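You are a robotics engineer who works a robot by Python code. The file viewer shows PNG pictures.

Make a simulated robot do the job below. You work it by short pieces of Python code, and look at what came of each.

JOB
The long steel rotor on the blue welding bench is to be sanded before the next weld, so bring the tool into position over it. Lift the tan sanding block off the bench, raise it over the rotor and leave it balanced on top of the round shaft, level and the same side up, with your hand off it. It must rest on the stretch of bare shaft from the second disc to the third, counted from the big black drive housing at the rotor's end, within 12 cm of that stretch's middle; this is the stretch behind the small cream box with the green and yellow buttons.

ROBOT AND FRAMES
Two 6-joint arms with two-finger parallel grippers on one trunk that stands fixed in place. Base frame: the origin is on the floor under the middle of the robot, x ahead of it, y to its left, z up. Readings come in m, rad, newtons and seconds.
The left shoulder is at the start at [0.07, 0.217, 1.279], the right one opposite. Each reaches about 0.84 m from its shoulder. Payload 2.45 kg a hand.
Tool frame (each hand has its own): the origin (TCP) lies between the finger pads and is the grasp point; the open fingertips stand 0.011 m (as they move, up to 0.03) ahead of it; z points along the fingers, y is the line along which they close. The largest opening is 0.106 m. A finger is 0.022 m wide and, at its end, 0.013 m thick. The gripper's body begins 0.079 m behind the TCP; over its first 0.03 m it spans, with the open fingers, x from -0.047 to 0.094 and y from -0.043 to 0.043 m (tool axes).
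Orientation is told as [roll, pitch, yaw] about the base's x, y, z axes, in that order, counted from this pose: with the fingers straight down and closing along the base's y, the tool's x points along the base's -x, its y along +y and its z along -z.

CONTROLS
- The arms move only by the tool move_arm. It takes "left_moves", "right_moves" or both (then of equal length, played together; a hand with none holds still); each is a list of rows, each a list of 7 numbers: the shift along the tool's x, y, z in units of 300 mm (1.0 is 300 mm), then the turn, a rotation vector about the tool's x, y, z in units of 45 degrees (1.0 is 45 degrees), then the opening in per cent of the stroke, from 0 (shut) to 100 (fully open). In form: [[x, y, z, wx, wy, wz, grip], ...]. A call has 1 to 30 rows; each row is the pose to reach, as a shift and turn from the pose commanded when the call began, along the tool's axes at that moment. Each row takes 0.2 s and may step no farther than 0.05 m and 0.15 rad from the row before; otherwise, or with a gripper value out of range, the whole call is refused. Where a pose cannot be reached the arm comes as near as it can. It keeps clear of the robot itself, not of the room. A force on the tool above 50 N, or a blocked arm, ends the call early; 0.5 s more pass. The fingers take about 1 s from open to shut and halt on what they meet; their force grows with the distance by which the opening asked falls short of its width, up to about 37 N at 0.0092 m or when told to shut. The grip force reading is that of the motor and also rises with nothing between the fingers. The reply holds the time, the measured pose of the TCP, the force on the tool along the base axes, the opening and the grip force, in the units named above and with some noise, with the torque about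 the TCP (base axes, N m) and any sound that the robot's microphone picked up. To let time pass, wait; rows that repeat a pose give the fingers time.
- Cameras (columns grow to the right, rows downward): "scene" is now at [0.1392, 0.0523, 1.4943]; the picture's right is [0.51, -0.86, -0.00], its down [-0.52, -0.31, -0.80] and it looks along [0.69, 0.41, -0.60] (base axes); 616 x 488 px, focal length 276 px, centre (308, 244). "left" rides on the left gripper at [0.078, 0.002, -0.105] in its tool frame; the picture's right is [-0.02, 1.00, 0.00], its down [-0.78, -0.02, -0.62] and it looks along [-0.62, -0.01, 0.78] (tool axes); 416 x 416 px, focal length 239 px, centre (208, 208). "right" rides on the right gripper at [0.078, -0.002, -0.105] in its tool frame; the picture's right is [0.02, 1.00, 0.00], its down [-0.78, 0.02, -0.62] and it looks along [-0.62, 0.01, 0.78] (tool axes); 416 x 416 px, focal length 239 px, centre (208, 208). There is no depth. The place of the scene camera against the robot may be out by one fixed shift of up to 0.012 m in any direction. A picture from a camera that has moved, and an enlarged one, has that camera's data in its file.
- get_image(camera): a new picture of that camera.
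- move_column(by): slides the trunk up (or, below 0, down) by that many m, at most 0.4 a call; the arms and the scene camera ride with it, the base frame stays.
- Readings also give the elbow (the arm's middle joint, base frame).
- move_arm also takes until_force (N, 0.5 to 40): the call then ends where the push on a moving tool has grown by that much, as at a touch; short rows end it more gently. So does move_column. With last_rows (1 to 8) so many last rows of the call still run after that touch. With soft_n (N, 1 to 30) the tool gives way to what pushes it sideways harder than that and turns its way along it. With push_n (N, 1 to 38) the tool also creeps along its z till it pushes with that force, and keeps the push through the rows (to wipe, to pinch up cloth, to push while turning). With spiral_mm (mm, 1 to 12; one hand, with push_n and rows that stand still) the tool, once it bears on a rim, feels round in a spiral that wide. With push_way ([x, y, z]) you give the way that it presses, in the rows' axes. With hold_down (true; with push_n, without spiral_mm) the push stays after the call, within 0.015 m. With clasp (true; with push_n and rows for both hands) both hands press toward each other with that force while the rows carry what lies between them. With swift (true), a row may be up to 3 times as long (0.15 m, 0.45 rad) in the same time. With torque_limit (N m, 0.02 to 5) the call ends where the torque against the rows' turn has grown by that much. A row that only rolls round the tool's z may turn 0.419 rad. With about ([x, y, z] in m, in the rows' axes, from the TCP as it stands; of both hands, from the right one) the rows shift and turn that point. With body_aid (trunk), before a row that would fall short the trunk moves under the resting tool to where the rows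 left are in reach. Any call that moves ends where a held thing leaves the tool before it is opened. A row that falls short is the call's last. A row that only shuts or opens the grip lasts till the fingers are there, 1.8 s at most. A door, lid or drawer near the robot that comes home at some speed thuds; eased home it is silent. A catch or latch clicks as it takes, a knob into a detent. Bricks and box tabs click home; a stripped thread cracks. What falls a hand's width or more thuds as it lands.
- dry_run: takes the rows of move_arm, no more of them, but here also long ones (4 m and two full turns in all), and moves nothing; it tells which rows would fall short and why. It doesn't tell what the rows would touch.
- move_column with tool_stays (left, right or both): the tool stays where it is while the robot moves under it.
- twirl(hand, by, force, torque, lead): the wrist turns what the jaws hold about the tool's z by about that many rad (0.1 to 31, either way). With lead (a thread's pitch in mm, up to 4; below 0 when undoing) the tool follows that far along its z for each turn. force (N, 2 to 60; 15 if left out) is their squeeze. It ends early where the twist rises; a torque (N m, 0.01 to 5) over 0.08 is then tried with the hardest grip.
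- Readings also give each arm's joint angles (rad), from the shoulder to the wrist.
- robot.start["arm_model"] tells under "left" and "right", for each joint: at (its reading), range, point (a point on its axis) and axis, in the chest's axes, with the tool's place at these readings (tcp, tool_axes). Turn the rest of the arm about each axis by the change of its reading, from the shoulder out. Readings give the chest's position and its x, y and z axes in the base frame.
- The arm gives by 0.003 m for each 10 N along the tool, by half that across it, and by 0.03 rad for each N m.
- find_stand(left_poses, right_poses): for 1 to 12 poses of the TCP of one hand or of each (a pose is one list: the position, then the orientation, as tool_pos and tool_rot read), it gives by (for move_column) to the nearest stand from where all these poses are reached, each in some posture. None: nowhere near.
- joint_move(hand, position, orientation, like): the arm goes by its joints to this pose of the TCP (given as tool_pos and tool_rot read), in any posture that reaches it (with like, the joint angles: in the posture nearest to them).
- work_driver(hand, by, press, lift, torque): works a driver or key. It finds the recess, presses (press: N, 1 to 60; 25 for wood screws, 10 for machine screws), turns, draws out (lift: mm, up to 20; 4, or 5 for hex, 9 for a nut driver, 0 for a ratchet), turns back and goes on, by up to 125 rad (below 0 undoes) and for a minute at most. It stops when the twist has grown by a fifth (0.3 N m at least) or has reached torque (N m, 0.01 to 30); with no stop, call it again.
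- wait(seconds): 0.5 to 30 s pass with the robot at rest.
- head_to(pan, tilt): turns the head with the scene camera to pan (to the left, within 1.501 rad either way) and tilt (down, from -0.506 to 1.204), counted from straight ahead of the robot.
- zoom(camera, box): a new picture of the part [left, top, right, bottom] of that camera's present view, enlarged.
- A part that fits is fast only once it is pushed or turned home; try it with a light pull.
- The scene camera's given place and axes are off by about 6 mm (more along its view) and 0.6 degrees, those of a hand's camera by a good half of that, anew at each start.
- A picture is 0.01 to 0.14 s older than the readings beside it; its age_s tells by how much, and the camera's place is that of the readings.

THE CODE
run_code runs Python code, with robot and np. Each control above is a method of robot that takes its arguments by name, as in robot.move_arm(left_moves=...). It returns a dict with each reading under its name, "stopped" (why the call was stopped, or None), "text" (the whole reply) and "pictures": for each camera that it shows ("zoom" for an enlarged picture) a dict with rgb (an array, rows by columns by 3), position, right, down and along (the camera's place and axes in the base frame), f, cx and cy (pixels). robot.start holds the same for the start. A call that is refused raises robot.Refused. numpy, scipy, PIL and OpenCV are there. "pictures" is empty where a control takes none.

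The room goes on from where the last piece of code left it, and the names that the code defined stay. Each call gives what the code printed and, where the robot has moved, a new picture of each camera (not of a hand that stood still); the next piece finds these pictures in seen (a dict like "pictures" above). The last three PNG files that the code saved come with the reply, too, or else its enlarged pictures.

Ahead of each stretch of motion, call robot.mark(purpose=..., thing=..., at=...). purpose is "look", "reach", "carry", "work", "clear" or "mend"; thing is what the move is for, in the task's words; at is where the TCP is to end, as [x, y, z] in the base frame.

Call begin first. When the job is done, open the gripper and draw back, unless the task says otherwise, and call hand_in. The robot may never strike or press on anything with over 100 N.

Request:
begin()

```text
The code runs in /workdir/runs/start0.
time: 0.0
left_tool_pos: [0.3591, 0.4739, 1.4]
left_tool_rot: [0.001, 0.002, 0.002]
left_contact_force: [0.1, 0.9, 0.7]
left_torque: [-0.02, 0.01, 0.01]
left_finger_gap: 0.106
left_grasp_force: 0.1
left_joint angles: [0.176, 2.409, 0.0, 1.398, 2.379, -1.873, -0.12]
left_elbow: [0.0592, 0.4146, 1.5009]
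right_tool_pos: [0.3074, -0.3031, 1.3187]
right_tool_rot: [0.002, -0.001, 0.0]
right_contact_force: [-0.4, 0.0, -0.2]
right_torque: [-0.01, 0.0, -0.02]
right_finger_gap: 0.1057
right_grasp_force: 0.0
right_joint angles: [0.44, 2.559, 0.0, 2.103, 2.623, -1.552, 0.283]
right_elbow: [-0.0112, -0.3803, 1.5149]
trunk travel left (down, up): [-0.751, 0.189]
chest position: [0.0021, 0.0009, 1.279]
chest axes: [[1.0, 0.0, -0.0014], [0.0, 1.0, -0.0005], [0.0014, 0.0005, 1.0]]
head pan, tilt: [0.534, 0.644]
at 0 s; pictures: scene, right, left
```

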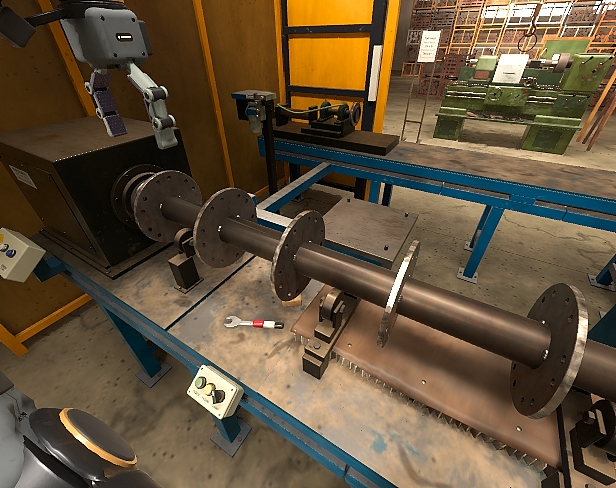

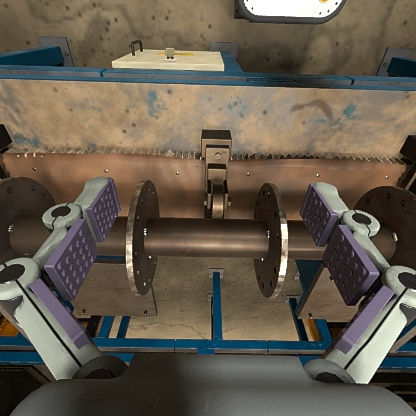

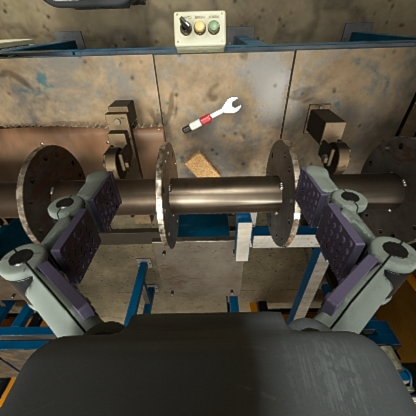

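```python
from PIL import Image
import json
s=robot.start
print(s.keys())
for k,p in s['pictures'].items():
    print(k,{a:(np.round(b,4).tolist() if a!='rgb' else b.shape) for a,b in p.items()})
print(s['arm_model'])
z1=robot.zoom(camera='left',box=[140,110,320,290])
z2=robot.zoom(camera='scene',box=[200,180,400,380])
z3=robot.zoom(camera='scene',box=[60,120,280,320])
for i,z in enumerate([z1,z2,z3]):
    print(z['text']);
    Image.fromarray(z['pictures']['zoom']['rgb']).save(f'z{i}.png')
```

```text
dict_keys(['stopped', 'text', 'time', 'left_tool_pos', 'left_tool_rot', 'left_contact_force', 'left_torque', 'left_finger_gap', 'left_grasp_force', 'left_joint angles', 'left_elbow', 'right_tool_pos', 'right_tool_rot', 'right_contact_force', 'right_torque', 'right_finger_gap', 'right_grasp_force', 'right_joint angles', 'right_elbow', 'trunk travel left (down, up)', 'chest position', 'chest axes', 'head pan, tilt', 'pictures', 'arm_model'])
scene {'position': [0.1392, 0.0523, 1.4943], 'right': [0.5097, -0.8603, -0.0003], 'down': [-0.5175, -0.3063, -0.799], 'along': [0.6873, 0.4074, -0.6013], 'f': 275.8, 'cx': 308.0, 'cy': 244.0, 'age_s': 0.036, 'rgb': (488, 616, 3)}
right {'position': [0.2299, -0.3044, 1.4236], 'right': [-0.0206, 0.9998, 0.0019], 'down': [0.7829, 0.0149, 0.6219], 'along': [0.6218, 0.0143, -0.7831], 'f': 238.9, 'cx': 208.0, 'cy': 208.0, 'age_s': 0.028, 'rgb': (416, 416, 3)}
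left {'position': [0.2828, 0.4739, 1.5053], 'right': [0.0209, 0.9998, 0.0005], 'down': [0.7831, -0.0167, 0.6216], 'along': [0.6214, -0.0127, -0.7833], 'f': 238.9, 'cx': 208.0, 'cy': 208.0, 'age_s': 0.022, 'rgb': (416, 416, 3)}
{'left': {'at': [0.17575, 2.40873, 0.0, 1.39749, 2.37958, -1.87256, -0.1213], 'range': [[-1.15192, 2.96706], [-0.40143, 2.56563], [0.0, 0.0], [0.03491, 2.51327], [-2.86234, 2.86234], [-2.00713, 0.95993], [-3.00197, 3.00197]], 'point': [[0.0682, 0.147, 0.0006], [0.0682, 0.2161, 0.0006], [0.0565, 0.2758, 0.066], [0.0584, 0.4151, 0.2237], [0.1472, 0.4464, 0.275], [0.3549, 0.4717, 0.3408], [0.355, 0.4718, 0.2858]], 'axis': [[0.0, -1.0, -0.0005], [0.9844, -0.0001, 0.1762], [0.0, 0.0, 0.0], [0.1179, 0.7435, -0.6582], [-0.947, -0.1153, -0.2998], [0.121, -0.9927, -0.0006], [-0.0026, -0.0009, 1.0]], 'slides': [False, False, False, False, False, False, False], 'tcp': [0.3554, 0.4719, 0.1238], 'tool_axes': [[-1.0, 0.0, -0.0026], [0.0, 1.0, 0.0009], [0.0026, 0.0009, -1.0]]}, 'right': {'at': [0.44052, 2.559, 0.0, 2.1033, 2.62253, -1.5523, 0.28309], 'range': [[-1.15192, 2.96706], [-0.40143, 2.56563], [0.0, 0.0], [0.03491, 2.51327], [-2.86234, 2.86234], [-2.00713, 0.95993], [-3.00197, 3.00197]], 'point': [[0.0682, -0.1483, 0.0005], [0.0682, -0.2173, 0.0004], [0.0363, -0.2665, 0.0678], [-0.0113, -0.3812, 0.2376], [0.0922, -0.3664, 0.2618], [0.3027, -0.3051, 0.2586], [0.3029, -0.305, 0.2036]], 'axis': [[0.0, -1.0, -0.0005], [-0.9039, 0.0002, -0.4277], [0.0, 0.0, 0.0], [-0.2353, 0.8348, 0.4978], [0.9601, 0.2793, -0.0145], [0.2793, -0.9602, -0.002], [0.0033, 0.0031, -1.0]], 'slides': [False, False, False, False, False, False, False], 'tcp': [0.3034, -0.3045, 0.0416], 'tool_axes': [[-1.0, 0.0001, -0.0033], [0.0001, 1.0, 0.0031], [0.0033, 0.0031, -1.0]]}}
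2.31 times; it has an f, cx and cy of its own
2.44 times; it has an f, cx and cy of its own
2.44 times; it has an f, cx and cy of its own
at 0 s; pictures: z0.png, z1.png, z2.png
```

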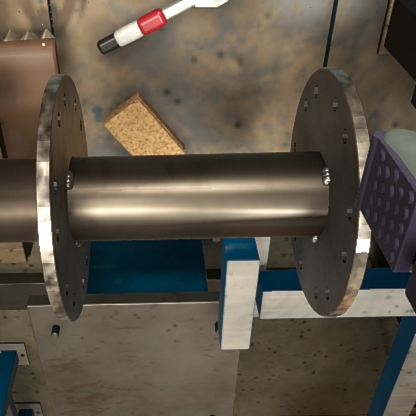

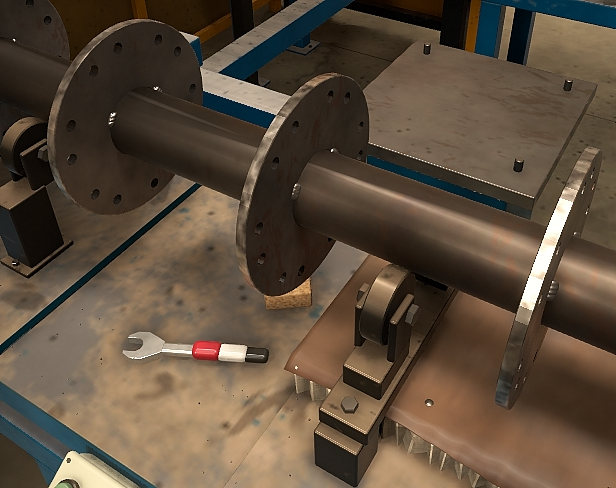

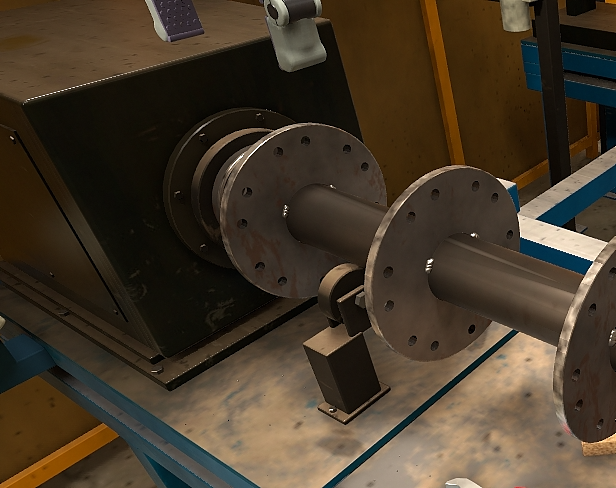

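```python
def ray(p,u,v):
    d=np.array(p['along'])+np.array(p['right'])*(u-p['cx'])/p['f']+np.array(p['down'])*(v-p['cy'])/p['f']
    return np.array(p['position']),d/np.linalg.norm(d)
def proj(p,X):
    d=np.asarray(X)-np.array(p['position'])
    z=d@np.array(p['along'])
    return np.stack([p['cx']+p['f']*(d@np.array(p['right']))/z,p['cy']+p['f']*(d@np.array(p['down']))/z],-1)
def tri(*obs):
    A=np.zeros((3,3));b=np.zeros(3);rs=[]
    for p,u,v in obs:
        o,d=ray(p,u,v);M=np.eye(3)-np.outer(d,d);A+=M;b+=M@o;rs.append((o,M))
    X=np.linalg.solve(A,b)
    return X,[float(np.linalg.norm(M@(X-o))) for o,M in rs]
def onz(p,u,v,z):
    o,d=ray(p,u,v);return o+d*(z-o[2])/d[2]
def zm(cam,box,name,scale=1):
    p=robot.zoom(camera=cam,box=box)['pictures']['zoom']
    im=Image.fromarray(p['rgb'])
    if scale!=1:
        im=im.resize((im.width*scale,im.height*scale),Image.BICUBIC)
        p=dict(p);p['f']*=scale;p['cx']*=scale;p['cy']*=scale;p['rgb']=np.array(im)
    im.save(name);return p
L1=zm('left',[170,85,260,175+10-10],'a.png',2)
L2=zm('left',[168,130,238,200],'b.png',2)
S1=zm('scene',[215,265,318,347],'c.png',2)
for p in (L1,L2,S1): print(p['f'],p['cx'],p['cy'],p['rgb'].shape)
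```

```text
2208.4 351.2 1137.0 (832, 832, 3)
2839.4 475.4 927.0 (832, 832, 3)
3282.4 1110.0 -250.0 (976, 1232, 3)
at 0 s; pictures: a.png, b.png, c.png
```

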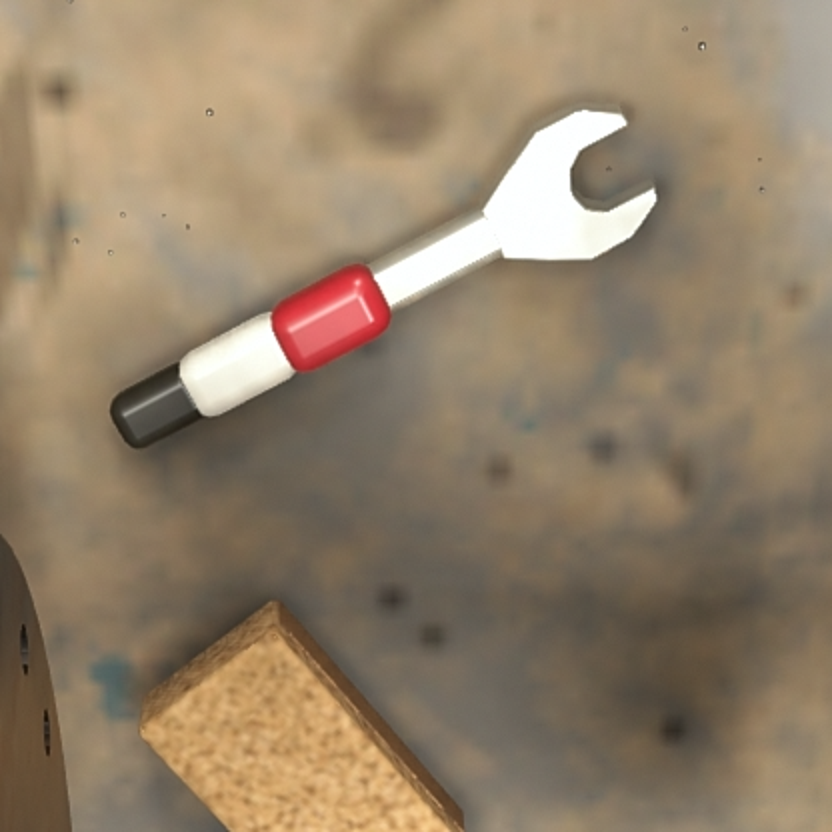

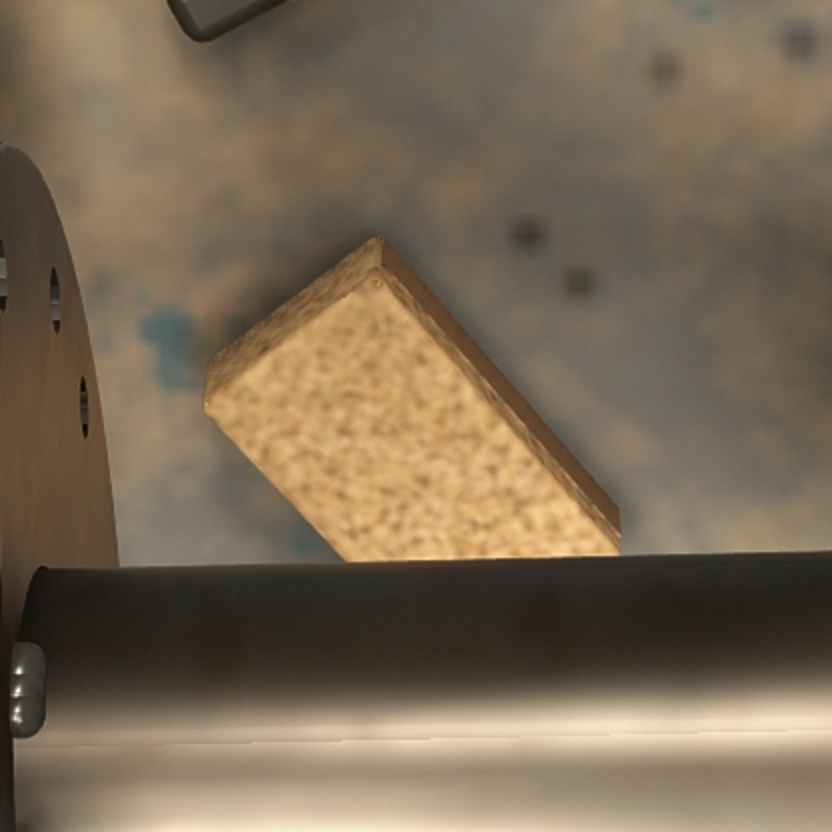

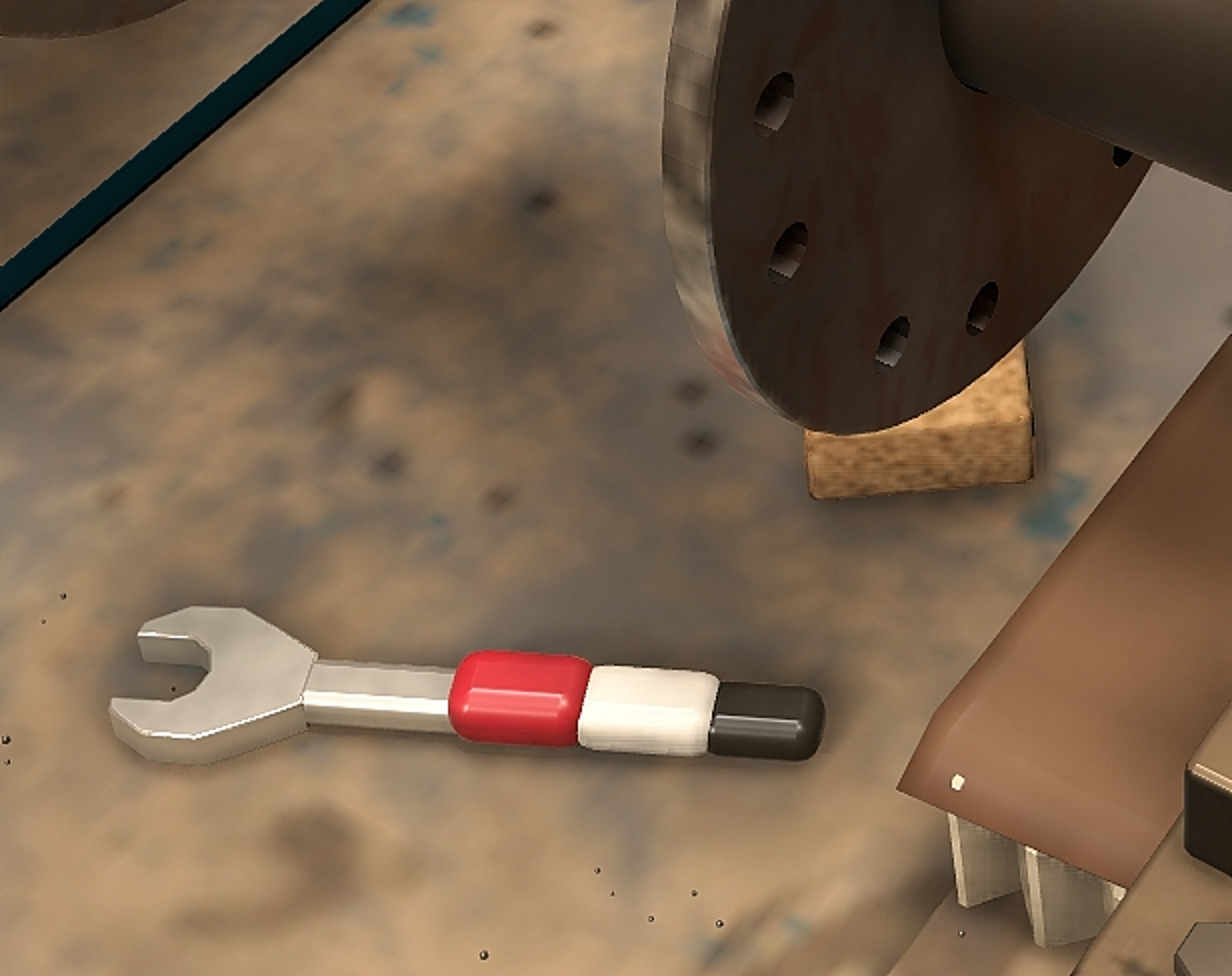

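```python
np.set_printoptions(precision=4,suppress=True)
pairs={'sp1':((L1,209.5,112),(S1,484,955)),'sp2':((L1,702,46),(S1,6,739)),'sp3':((L1,762,189),(S1,63,596)),'sp4':((L1,188,227),(S1,598,871)),'sp5':((L1,76,241),(S1,720,923)),
'spot1':((L1,392,598),(S1,700,441)),'spot2':((L1,432,636),(S1,690,391)),'spot3':((L1,673,729),(S1,541,201)),
'blkA_bot':((L2,380,237),(S1,812,499)),'blkA_top':((L2,378,275),(S1,806,432)),'blkB_bot':((L2,207,368),(S1,1034,480)),'blkB_top':((L2,204,407),(S1,1030,418))}
for k,v in pairs.items(): print(k,*tri(*v))
L3=zm('left',[145,125,315,265],'a.png',2)
S2=zm('scene',[180,180,340,310],'b.png',2)
L4=zm('left',[90,0,330,240],'c.png',2)
```

```text
sp1 [0.4617 0.4255 0.7679] [0.00239577884140826, 0.0023957788414081917]
sp2 [0.4481 0.5778 0.7635] [0.0035816735920291424, 0.0035816735920291445]
sp3 [0.4912 0.6008 0.7609] [0.00352439769139372, 0.0035243976913935755]
sp4 [0.496  0.4165 0.7664] [0.0020270967253266502, 0.0020270967253266836]
sp5 [0.499  0.3803 0.7682] [0.0018956376714637083, 0.0018956376714636054]
spot1 [0.6271 0.4812 0.7618] [0.0017987040246047708, 0.001798704024604779]
spot2 [0.6424 0.4958 0.7606] [0.0013881147808705216, 0.0013881147808706305]
spot3 [0.6856 0.5871 0.7552] [0.0019442204331559295, 0.0019442204331558887]
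blkA_bot [0.6257 0.44   0.7635] [0.0011070163432139886, 0.0011070163432141528]
blkA_top [0.6244 0.44   0.792 ] [0.0019486600062750257, 0.0019486600062751803]
blkB_bot [0.6637 0.3888 0.7646] [0.0003821452040355423, 0.0003821452040354747]
blkB_top [0.6631 0.3897 0.7902] [0.0008793734037447303, 0.0008793734037447616]
at 0 s; pictures: a.png, b.png, c.png
```

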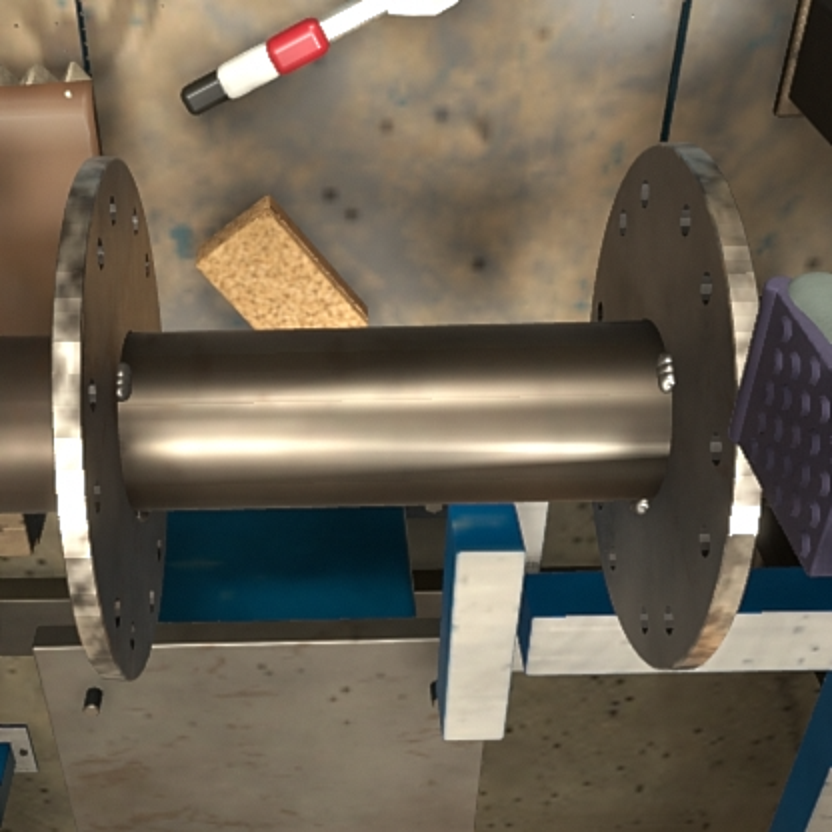

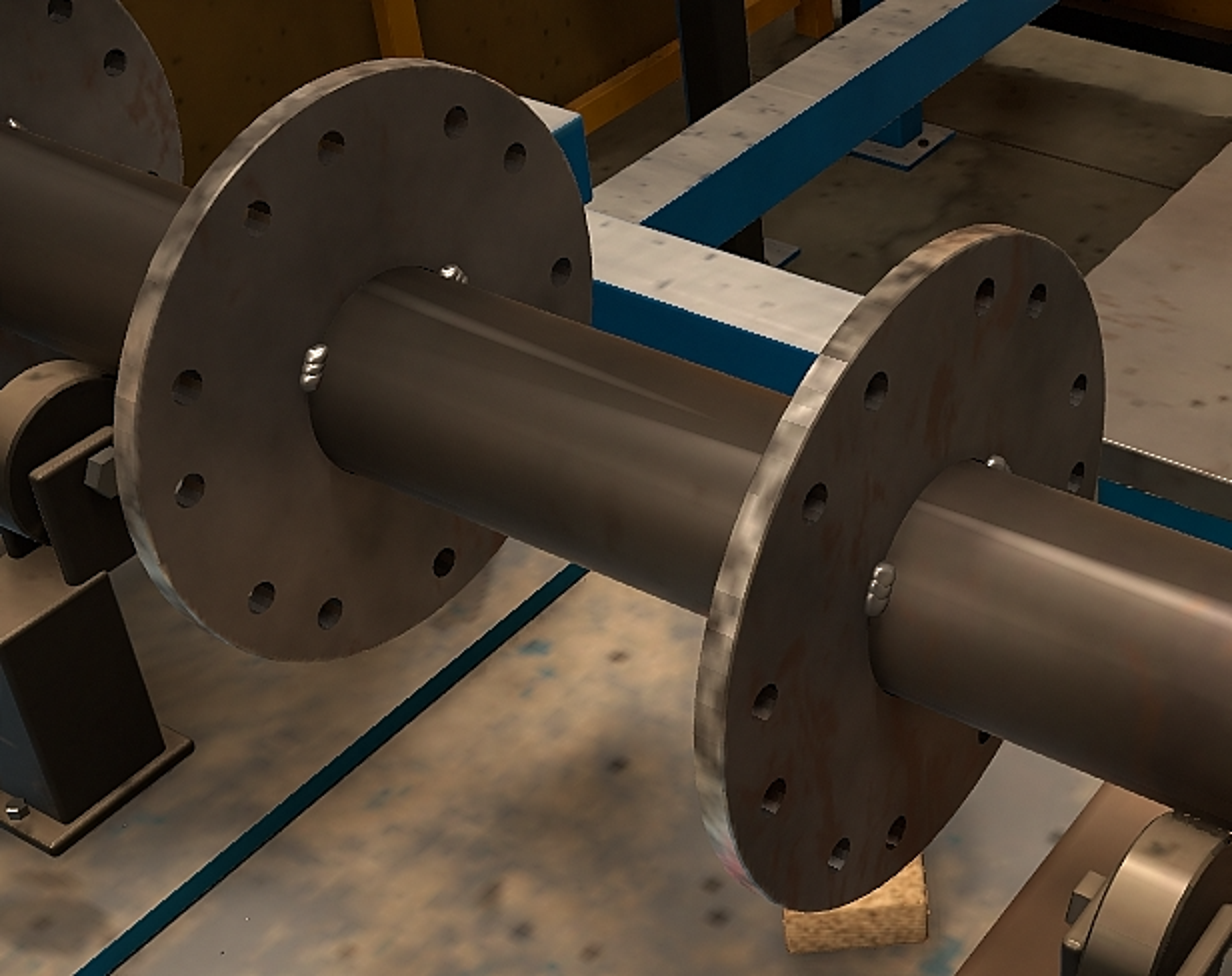

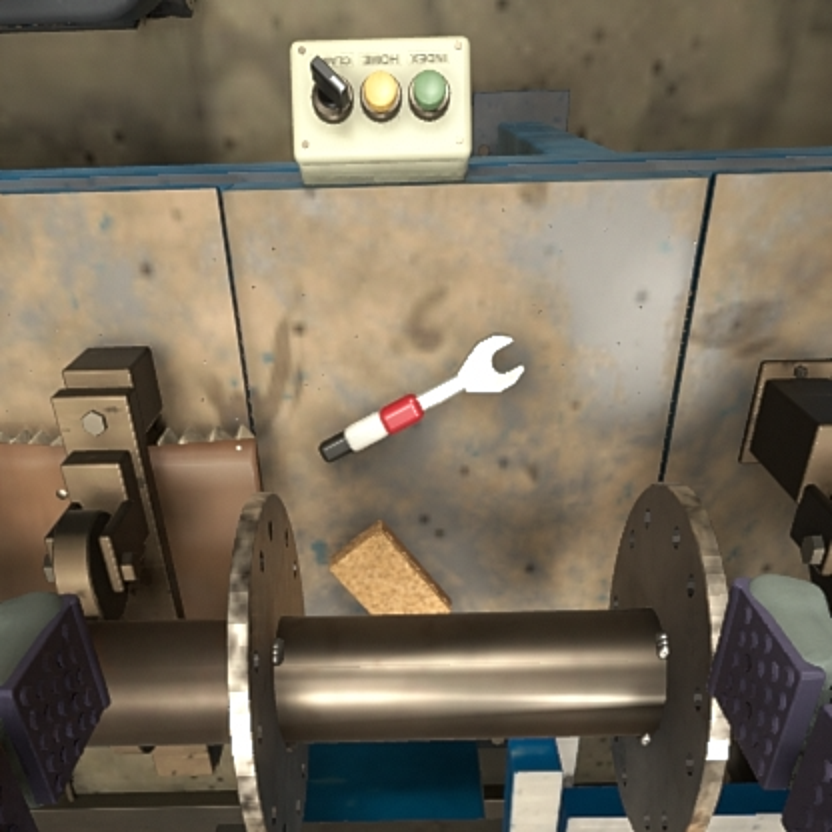

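```python
from scipy.optimize import least_squares
print('weld',*tri((L3,666,372),(S2,314,367)))
print('weld2',*tri((L3,642,507),(S2,453,272)))
for n,a,b in [('h1',(645,193),(262,597)),('h1b',(645,193),(189,490)),('h2',(686,220),(187,386)),('h3',(707,289),(258,216)),('h3b',(707,289),(187,386)),('h2b',(686,220),(189,490)),('h4',(716,447),(258,216)),('h5',(705,543),(331,147)),('h6',(669,620),(455,122)),('h7',(645,620),(514,156))]:
    print(n,*tri((L3,*a),(S2,*b)))
sil=[(L3,135,332),(L3,400,326),(L3,640,320),(L3,170,510),(L3,400,506),(L3,590,501.5),(S2,480,288),(S2,785,395),(S2,360,475),(S2,700,613)]
def res(q):
    c=np.array([q[0],0.5,q[1]]);a=np.array([q[3],1,0]);a/=np.linalg.norm(a)
    r=[]
    for p,u,v in sil:
        o,d=ray(p,u,v);n=np.cross(d,a);n/=np.linalg.norm(n);r.append(abs(n@(o-c))-q[2])
    return r
f=least_squares(res,[0.65,1.0,0.045,0]);print(f.x,f.fun)
for n,uv in dict(A=(378,275),B=(204,407),C=(621,545)).items(): print(n,onz(L2,*uv,0.791))
for n,uv in dict(A=(380,237),B=(207,368),C=(620,509)).items(): print(n,onz(L2,*uv,0.764))
R1=zm('right',[110,160,310,320],'a.png',2)
S3=zm('scene',[260,180,616,460],'b.png',2)
```

```text
weld [0.6035 0.6425 1.0235] [0.001849015565384268, 0.0018490155653839659]
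weld2 [0.6891 0.6443 1.0236] [0.0013071838264904875, 0.0013071838264907011]
h1 [0.5495 0.642  0.9396] [0.0032683199416326724, 0.0032683199416325367]
h1b [0.5095 0.6143 1.0304] [0.005484453893752179, 0.005484453893752244]
h2 [0.5139 0.6195 1.0665] [0.014354845125958903, 0.014354845125958951]
h3 [0.5315 0.607  1.1222] [0.031223755435989833, 0.031223755435989747]
h3b [0.5448 0.6447 1.0475] [0.002533506314070655, 0.0025335063140706038]
h2b [0.5318 0.6432 1.0066] [0.0028990904863912164, 0.0028990904863912367]
h4 [0.5958 0.6456 1.0961] [0.002364252934470341, 0.002364252934470308]
h5 [0.6407 0.6472 1.1063] [0.0005295812939964243, 0.0005295812939966251]
h6 [0.7086 0.647  1.0876] [0.00019421499190286823, 0.00019421499190290734]
h7 [0.7396 0.6466 1.0572] [0.0003766536486047279, 0.00037665364860471547]
[ 0.6358  1.0085  0.0459 -0.0053] [ 0.0005  0.0005  0.0007  0.0005  0.0009  0.0006 -0.0008 -0.0012 -0.0008
 -0.0009]
A [0.6229 0.4406 0.791 ]
B [0.6618 0.3901 0.791 ]
C [0.7089 0.5075 0.791 ]
A [0.6243 0.4404 0.764 ]
B [0.6636 0.3888 0.764 ]
C [0.7126 0.5084 0.764 ]
at 0 s; pictures: a.png, b.png
```

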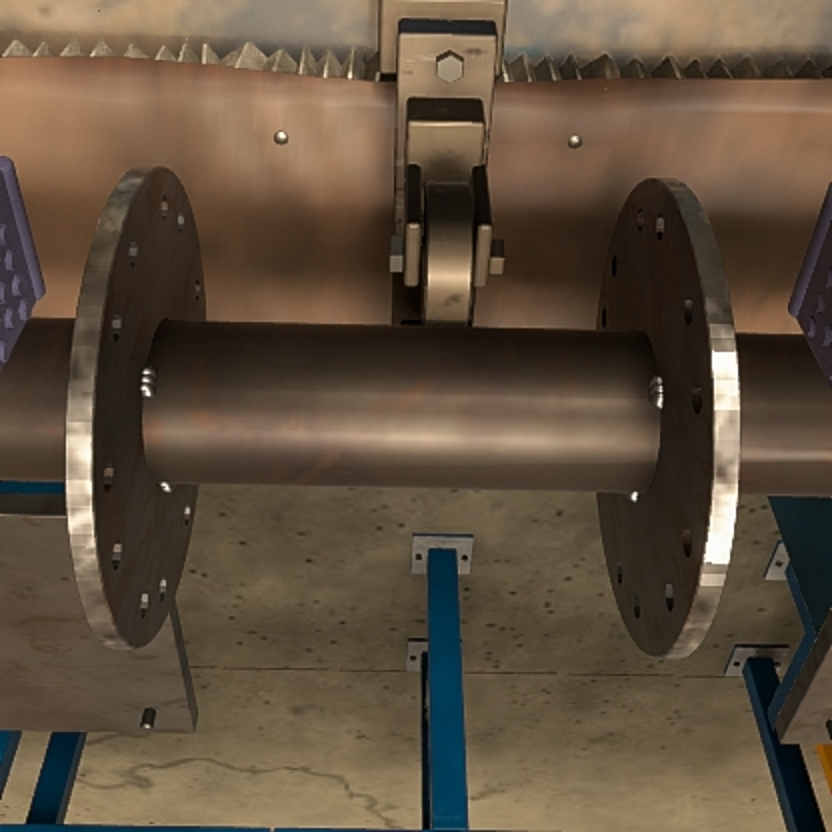

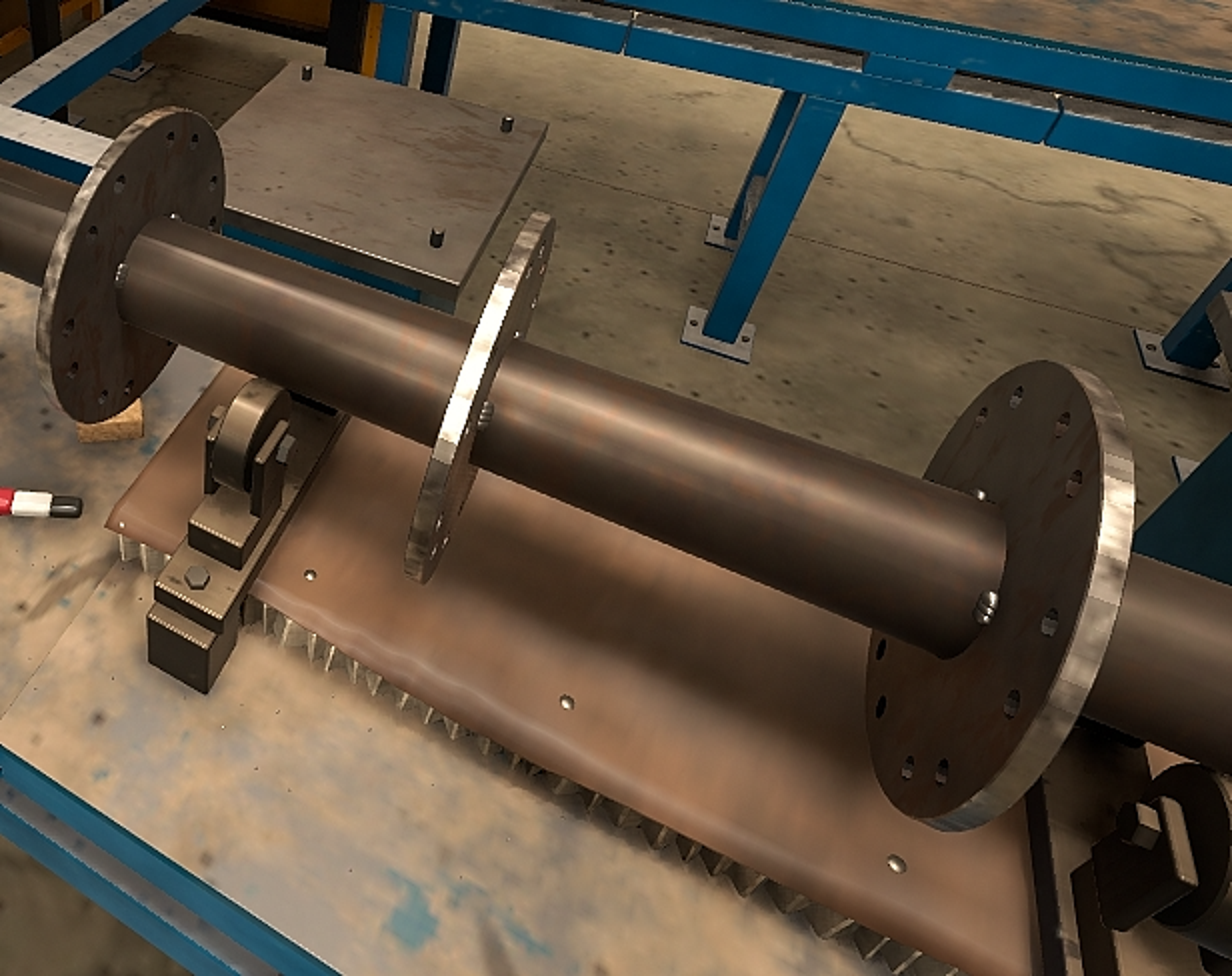

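```python
G1=zm('scene',[0,0,220,174],'a.png',2)
G2=zm('scene',[0,330,200,488],'b.png',1)
G3=zm('left',[0,0,416,416],'c.png',2)
```

```text
at 0 s; pictures: a.png, b.png, c.png
```

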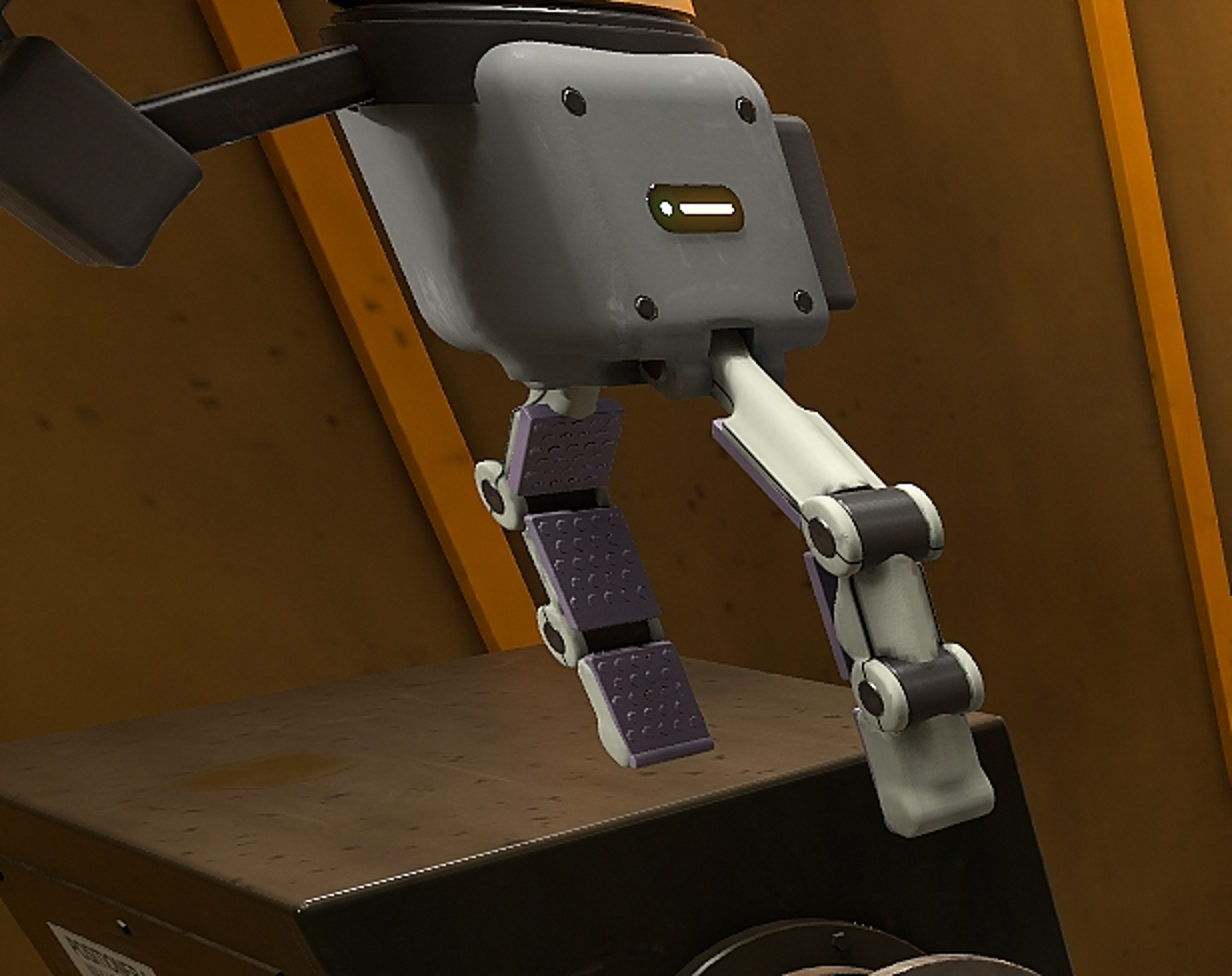

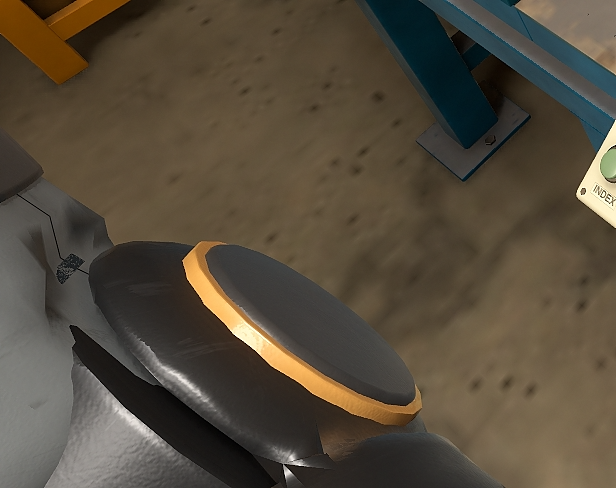

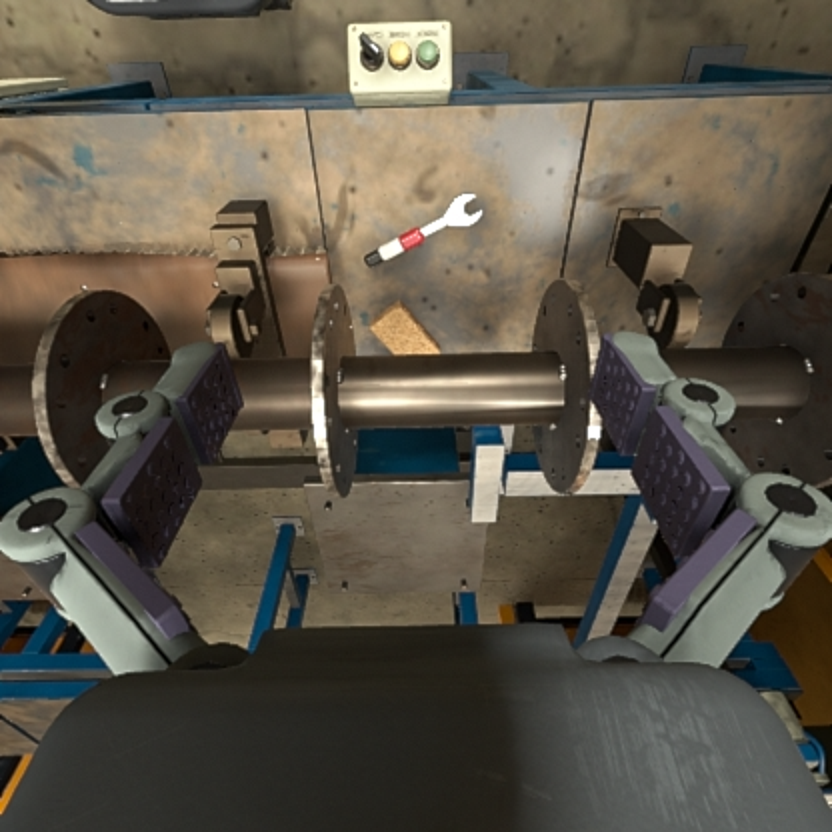

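```python
def ony(p,u,v,y):
    o,d=ray(p,u,v);return o+d*(y-o[1])/d[1]
def onx(p,u,v,x):
    o,d=ray(p,u,v);return o+d*(x-o[0])/d[0]
# disc 2 face (-y side) rim points in the scene
rim2=[(135,420),(150,330),(205,215),(290,120),(420,65),(520,100),(580,190),(592,270),(500,550),(400,635),(300,661),(200,625),(150,540)]
P=np.array([ony(S2,*q,0.646) for q in rim2])
f=least_squares(lambda q:np.hypot(P[:,0]-q[0],P[:,2]-q[1])-q[2],[0.64,1,0.13]);print('disc2',f.x,f.fun)
print('weld disc3 +y side',onz(L3,120,382,1.0235))
rim3=[(727,720),(735,620),(765,500),(830,375),(920,265),(1010,230),(1080,270),(1105,380),(1000,745),(920,855),(830,910),(770,895),(738,820)]
for y in (0.33,0.34,0.35):
    P=np.array([ony(S2,*q,y) for q in rim3])
    f=least_squares(lambda q:np.hypot(P[:,0]-q[0],P[:,2]-q[1])-q[2],[0.64,1,0.13]);print('disc3',y,f.x)
print('copper screw',*tri((L3,68,93),(S1,958,782)))
print('copper corner',*tri((L3,91,79),(S1,897,790)))
print('bolt',*tri((L4,94,424),(S3,197,577)))
print('wrench end',*tri((L1,122,428),(S1,820,718)))
print('wrench red',*tri((L1,332,320),(S1,520,680)))
print('wrench tip',*tri((L1,657,198),(S1,138,628)))
S0=s['pictures']['scene'];L0=s['pictures']['left'];R0=s['pictures']['right']
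print('green',*tri((L4,429,90),(S0,200,382)))
print('yellow',*tri((L4,380,91),(S0,209,389)))
print('bench front',onz(L4,215,190,0.764),onz(L4,710,178,0.764))
print('right weld',*tri((R1,656,392),(S3,986,606)))
print('right weld2',*tri((R1,634,496),(S3,980,495)))
print('right screw',*tri((R1,575,141),(S3,896,863)))
```

```text
disc2 [0.6473 0.9958 0.1334] [ 0.0008  0.0016  0.0001 -0.0005 -0.0003 -0.0012  0.0005  0.0001  0.0019
 -0.0005 -0.0018 -0.0001 -0.0005]
weld disc3 +y side [0.6016 0.3745 1.0235]
disc3 0.33 [0.5821 1.0632 0.1184]
disc3 0.34 [0.5981 1.0477 0.1227]
disc3 0.35 [0.614  1.0322 0.1269]
copper screw [0.53   0.3274 0.8267] [0.0014116831613922589, 0.0014116831613920813]
copper corner [0.5239 0.341  0.8212] [0.0013592239676232533, 0.0013592239676233162]
bolt [0.4889 0.2344 0.8828] [0.00033614661668601037, 0.000336146616686153]
wrench end [0.5582 0.3906 0.7746] [0.0019257682746887353, 0.0019257682746889103]
wrench red [0.5226 0.462  0.7816] [0.003079316585899358, 0.0030793165858992526]
wrench tip [0.4887 0.566  0.7734] [0.002431000598165508, 0.002431000598165464]
green [0.3022 0.4866 0.7615] [0.004745202671726629, 0.004745202671726727]
yellow [0.3016 0.4517 0.7622] [0.004315405964562847, 0.004315405964562828]
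bench front [0.3546 0.3258 0.764 ] [0.3548 0.699  0.764 ]
right weld [ 0.588  -0.1675  1.052 ] [0.0052983067855680455, 0.005298306785568182]
right weld2 [ 0.6629 -0.1678  1.0578] [0.0059410463605689265, 0.005941046360569253]
right screw [ 0.5386 -0.1933  0.883 ] [0.004883380339103896, 0.004883380339103882]
at 0 s; pictures: none, as the robot has not moved
```

```python
from scipy.spatial.transform import Rotation as Rot
AM=s['arm_model']['left']
R_DOWN=np.diag([-1.,1,-1])
def rpy2R(r): return Rot.from_euler('xyz',r).as_matrix()@R_DOWN
def R2rpy(R): return Rot.from_matrix(R@R_DOWN.T).as_euler('xyz')
def fk(q,chest):
    R=np.eye(3);t=np.zeros(3);pts=[]
    for i in range(7):
        p=np.array(AM['point'][i]);a=np.array(AM['axis'][i])
        pts.append(R@p+t+chest)
        if np.linalg.norm(a)<0.5: continue
        Ri=Rot.from_rotvec(a/np.linalg.norm(a)*(q[i]-AM['at'][i])).as_matrix()
        t=t+R@(p-Ri@p);R=R@Ri
    return R@np.array(AM['tcp'])+t+chest,R@np.array(AM['tool_axes']).T,np.array(pts)
idx=[0,1,3,4,5,6]
rng=np.array(AM['range'])
def ik(pos,R,chest,q0):
    def r(x):
        q=np.zeros(7);q[idx]=x
        p,Rr,_=fk(q,chest)
        return np.r_[p-pos,0.3*Rot.from_matrix(Rr@R.T).as_rotvec()]
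    f=least_squares(r,np.array(q0)[idx])
    q=np.zeros(7);q[idx]=f.x
    return q,np.linalg.norm(f.fun),np.minimum(q-rng[:,0],rng[:,1]-q)[idx].min()
def ori(e,yaw): return rpy2R([0,-np.radians(90-e),np.radians(yaw)])
print(ori(45,0))
for dz in (-0.2,-0.25,-0.3,-0.35):
    ch=np.array([0.0021,0.0009,1.279+dz]);q=np.array(AM['at'])
    print('dz',dz)
    for pos,e,yw in [((0.45,0.48,0.98),65,0),((0.55,0.48,0.86),47,0),((0.66,0.445,0.785),47,0),((0.68,0.48,0.785),47,0),((0.48,0.49,0.88),47,0),((0.48,0.5,1.08),47,0),((0.63,0.505,1.10),47,0),((0.63,0.505,1.065),47,0)]:
        q,err,m=ik(np.array(pos),ori(e,yw),ch,q)
        print(pos,q.round(2),round(err,4),round(m,2),fk(q,ch)[2][3].round(3))
```

```text
[[-0.7071  0.      0.7071]
 [ 0.      1.      0.    ]
 [-0.7071  0.     -0.7071]]
dz -0.2
(0.45, 0.48, 0.98) [ 0.33  1.57  0.    1.79  1.55 -1.54  0.22] 0.0384 0.47 [0.098 0.515 1.089]
(0.55, 0.48, 0.86) [-0.17  1.57  0.    1.78  1.31 -0.69  0.33] 0.0129 0.74 [0.099 0.515 1.075]
(0.66, 0.445, 0.785) [-1.04  2.51  0.    1.38  1.51  0.13  1.02] 0.0 0.06 [0.293 0.393 1.176]
(0.68, 0.48, 0.785) [-1.14  2.51  0.    1.18  0.97  0.23  1.58] 0.0 0.01 [0.302 0.392 1.153]
(0.48, 0.49, 0.88) [-0.09  1.57  0.    1.78  1.37 -0.88  0.29] 0.0779 0.74 [0.1   0.515 1.077]
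(0.48, 0.5, 1.08) [ 0.55  1.57  0.    1.71  1.55 -1.45  0.15] 0.0381 0.56 [0.096 0.515 1.095]
(0.63, 0.505, 1.1) [ 1.15  0.76  0.    1.28  0.7  -1.76 -0.2 ] 0.0 0.25 [0.28  0.421 1.02 ]
(0.63, 0.505, 1.065) [ 1.02  0.8   0.    1.34  0.77 -1.68 -0.17] 0.0 0.32 [0.262 0.432 0.998]
dz -0.25
(0.45, 0.48, 0.98) [ 0.47  1.57  0.    1.78  1.58 -1.65  0.21] 0.0227 0.36 [0.097 0.515 1.043]
(0.55, 0.48, 0.86) [-0.02  1.57  0.    1.78  1.38 -0.85  0.28] 0.0173 0.74 [0.1   0.515 1.029]
(0.66, 0.445, 0.785) [-0.89  2.47  0.    1.45  3.65 -0.08 -1.18] 0.0 -0.79 [0.27  0.402 1.154]
(0.68, 0.48, 0.785) [-0.99  2.48  0.    1.25  3.64 -0.22 -1.14] 0.0 -0.78 [0.283 0.4   1.134]
(0.48, 0.49, 0.88) [ 0.1   1.57  0.    1.77  1.44 -1.07  0.24] 0.0776 0.74 [0.1   0.515 1.033]
(0.48, 0.5, 1.08) [ 0.67  1.57  0.    1.71  1.56 -1.52  0.14] 0.0147 0.48 [0.093 0.515 1.048]
(0.63, 0.505, 1.1) [ 1.35  0.68  0.    1.15  0.57 -1.83 -0.27] 0.0 0.17 [0.302 0.405 1.009]
(0.63, 0.505, 1.065) [ 1.21  0.74  0.    1.24  0.66 -1.78 -0.22] 0.0 0.22 [0.287 0.417 0.981]
dz -0.3
(0.45, 0.48, 0.98) [ 0.6   1.57  0.    1.77  1.6  -1.73  0.2 ] 0.0021 0.27 [0.095 0.515 0.996]
(0.55, 0.48, 0.86) [ 0.13  1.57  0.    1.78  1.43 -0.99  0.25] 0.015 0.74 [0.1   0.515 0.983]
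(0.66, 0.445, 0.785) [-0.75  2.45  0.    1.48  2.84 -0.15 -0.4 ] 0.0 0.02 [0.248 0.407 1.127]
(0.68, 0.48, 0.785) [-0.86  2.46  0.    1.28  3.23 -0.26 -0.76] 0.0 -0.36 [0.264 0.404 1.109]
(0.48, 0.49, 0.88) [ 0.26  1.57  0.    1.77  1.48 -1.23  0.22] 0.0702 0.75 [0.099 0.515 0.987]
(0.48, 0.5, 1.08) [ 1.06  1.22  0.    1.65  1.25 -1.91  0.08] 0.0 0.1 [0.174 0.497 0.956]
(0.63, 0.505, 1.1) [ 1.56  0.61  0.    0.98  0.43 -1.87 -0.34] 0.0 0.14 [0.314 0.388 1.008]
(0.63, 0.505, 1.065) [ 1.41  0.66  0.    1.11  0.53 -1.85 -0.29] 0.0 0.16 [0.307 0.4   0.973]
dz -0.35
(0.45, 0.48, 0.98) [ 0.34  2.05  0.    1.66  2.04 -1.43  0.08] 0.0 0.51 [0.053 0.481 1.07 ]
(0.55, 0.48, 0.86) [ 0.26  1.57  0.    1.77  1.47 -1.11  0.23] 0.0068 0.74 [0.099 0.515 0.937]
(0.66, 0.445, 0.785) [-0.63  2.44  0.    1.48  2.66 -0.26 -0.22] 0.0 0.12 [0.229 0.408 1.096]
(0.68, 0.48, 0.785) [-0.74  2.46  0.    1.29  3.   -0.35 -0.55] 0.0 -0.13 [0.248 0.405 1.08 ]
(0.48, 0.49, 0.88) [ 0.42  1.57  0.    1.76  1.52 -1.35  0.2 ] 0.0565 0.66 [0.097 0.515 0.942]
(0.48, 0.5, 1.08) [ 1.4   0.94  0.    1.5   0.9  -2.18 -0.07] 0.0 -0.17 [0.247 0.458 0.929]
(0.63, 0.505, 1.1) [ 1.81  0.54  0.    0.73  0.27 -1.84 -0.41] 0.0 0.17 [0.311 0.371 1.019]
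(0.63, 0.505, 1.065) [ 1.63  0.59  0.    0.92  0.38 -1.87 -0.36] 0.0 0.14 [0.315 0.383 0.975]
at 0 s; pictures: none, as the robot has not moved
```

```python
ch=np.array([0.0021,0.0009,1.179]);q=np.array([0.5,0.9,0,1.6,0.9,-1.3,0])
for pos,e,yw in [((0.52,0.46,0.93),64,0),((0.59,0.45,0.85),55,0),((0.66,0.437,0.785),50,0),((0.65,0.49,0.785),50,8),((0.68,0.48,0.795),50,10),((0.58,0.48,0.85),52,5),((0.50,0.49,0.95),68,0),((0.50,0.5,1.05),68,0),((0.56,0.5,1.11),56,0),((0.62,0.505,1.10),50,0),((0.62,0.505,1.075),50,0)]:
    q,err,m=ik(np.array(pos),ori(e,yw),ch,q)
    print(pos,q.round(2),round(err,4),round(m,2),fk(q,ch)[2][3].round(3))
qpre,_,_=ik(np.array((0.52,0.46,0.93)),ori(64,0),ch,[0.5,0.9,0,1.6,0.9,-1.3,0])
q0=np.array(AM['at'])
for t in np.linspace(0,1,11):
    p,R,pts=fk(q0+(qpre-q0)*t,ch);print(round(t,1),p.round(3),np.degrees(R2rpy(R)).round(0),'wrist',pts[5].round(3),'elbow',pts[3].round(3))
```

```text
(0.52, 0.46, 0.93) [ 0.06  1.27  0.    1.8   1.19 -1.25  0.23] 0.0 0.72 [0.105 0.501 1.092]
(0.59, 0.45, 0.85) [ 0.22  0.78  0.    1.56  0.78 -1.17 -0.01] 0.0 0.83 [0.146 0.426 0.98 ]
(0.66, 0.437, 0.785) [ 0.43  0.51  0.    1.16  0.61 -0.96 -0.24] 0.0 0.91 [0.206 0.362 0.956]
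(0.65, 0.49, 0.785) [ 0.43  0.57  0.    1.11  0.6  -0.91 -0.13] 0.0 0.98 [0.202 0.379 0.965]
(0.68, 0.48, 0.795) [ 0.56  0.5   0.    1.    0.49 -0.92 -0.11] 0.0 0.9 [0.234 0.36  0.974]
(0.58, 0.48, 0.85) [ 0.13  0.88  0.    1.57  0.82 -1.05  0.1 ] 0.0 0.94 [0.125 0.447 0.996]
(0.5, 0.49, 0.95) [-0.08  1.57  0.    1.74  1.49 -1.12  0.19] 0.0024 0.77 [0.1   0.515 1.177]
(0.5, 0.5, 1.05) [ 0.08  1.72  0.    1.7   1.68 -1.25  0.13] 0.0 0.75 [0.096 0.511 1.226]
(0.56, 0.5, 1.11) [-0.12  2.07  0.    1.59  2.06 -0.85  0.02] 0.0 0.5 [0.117 0.479 1.317]
(0.62, 0.505, 1.1) [-0.4   2.26  0.    1.42  2.45 -0.58 -0.21] 0.0 0.3 [0.172 0.446 1.343]
(0.62, 0.505, 1.075) [-0.44  2.24  0.    1.44  2.42 -0.52 -0.2 ] 0.0 0.32 [0.176 0.45  1.335]
0.0 [0.358 0.473 1.303] [ 0. -0. -0.] wrist [0.357 0.473 1.52 ] elbow [0.06  0.416 1.403]
0.1 [0.373 0.497 1.261] [ 1. -1.  1.] wrist [0.37  0.494 1.478] elbow [0.067 0.44  1.379]
0.2 [0.388 0.516 1.218] [ 1. -2.  2.] wrist [0.383 0.51  1.435] elbow [0.073 0.461 1.353]
0.3 [0.404 0.529 1.175] [ 2. -3.  2.] wrist [0.393 0.52  1.392] elbow [0.08  0.479 1.324]
0.4 [0.42  0.535 1.132] [ 3. -5.  2.] wrist [0.403 0.525 1.348] elbow [0.085 0.493 1.293]
0.5 [0.437 0.536 1.09 ] [ 3. -7.  2.] wrist [0.41  0.525 1.305] elbow [0.09  0.504 1.261]
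0.6 [0.453 0.531 1.05 ] [  3. -10.   1.] wrist [0.417 0.52  1.264] elbow [0.095 0.511 1.228]
0.7 [0.47  0.521 1.014] [  3. -13.   1.] wrist [0.421 0.51  1.225] elbow [0.099 0.514 1.194]
0.8 [0.487 0.505 0.981] [  2. -17.   0.] wrist [0.424 0.497 1.188] elbow [0.102 0.514 1.16 ]
0.9 [0.504 0.484 0.953] [  1. -21.  -0.] wrist [0.425 0.48  1.155] elbow [0.104 0.509 1.126]
1.0 [0.52 0.46 0.93] [  0. -26.  -0.] wrist [0.425 0.46  1.125] elbow [0.105 0.501 1.092]
at 0 s; pictures: none, as the robot has not moved
```

```python
robot.mark(purpose='reach',thing='tan sanding block',at=[0.66,0.44,0.79])
r1=robot.move_column(by=-0.10)
print(r1['text'])
L5=zm('left',[135,135,325,295],'a.png',2)
L6=zm('left',[160,95,270,225],'b.png',2)
S4=zm('scene',[170,150,350,330],'c.png',2)
```

```text
time: 1.9
left_tool_pos: [0.3593, 0.473, 1.3015]
left_tool_rot: [0.001, 0.002, 0.002]
left_contact_force: [-1.0, -0.4, 1.1]
left_torque: [0.01, -0.01, 0.02]
left_finger_gap: 0.106
left_grasp_force: 0.0
left_joint angles: [0.175, 2.412, 0.0, 1.393, 2.382, -1.874, -0.124]
left_elbow: [0.0615, 0.414, 1.4034]
right_tool_pos: [0.3074, -0.3042, 1.2205]
right_tool_rot: [0.002, -0.001, 0.0]
right_contact_force: [0.7, -0.8, -0.6]
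right_torque: [0.0, -0.01, -0.04]
right_finger_gap: 0.1057
right_grasp_force: 0.0
right_joint angles: [0.44, 2.56, 0.0, 2.1, 2.623, -1.553, 0.281]
right_elbow: [-0.0089, -0.3812, 1.4166]
trunk travel left (down, up): [-0.651, 0.289]
chest position: [0.0019, -0.0002, 1.1763]
chest axes: [[1.0, 0.0, -0.0011], [0.0, 1.0, -0.0004], [0.0011, 0.0004, 1.0]]
head pan, tilt: [0.534, 0.644]
at 2 s; pictures: scene, right, left, a.png, b.png, c.png
```

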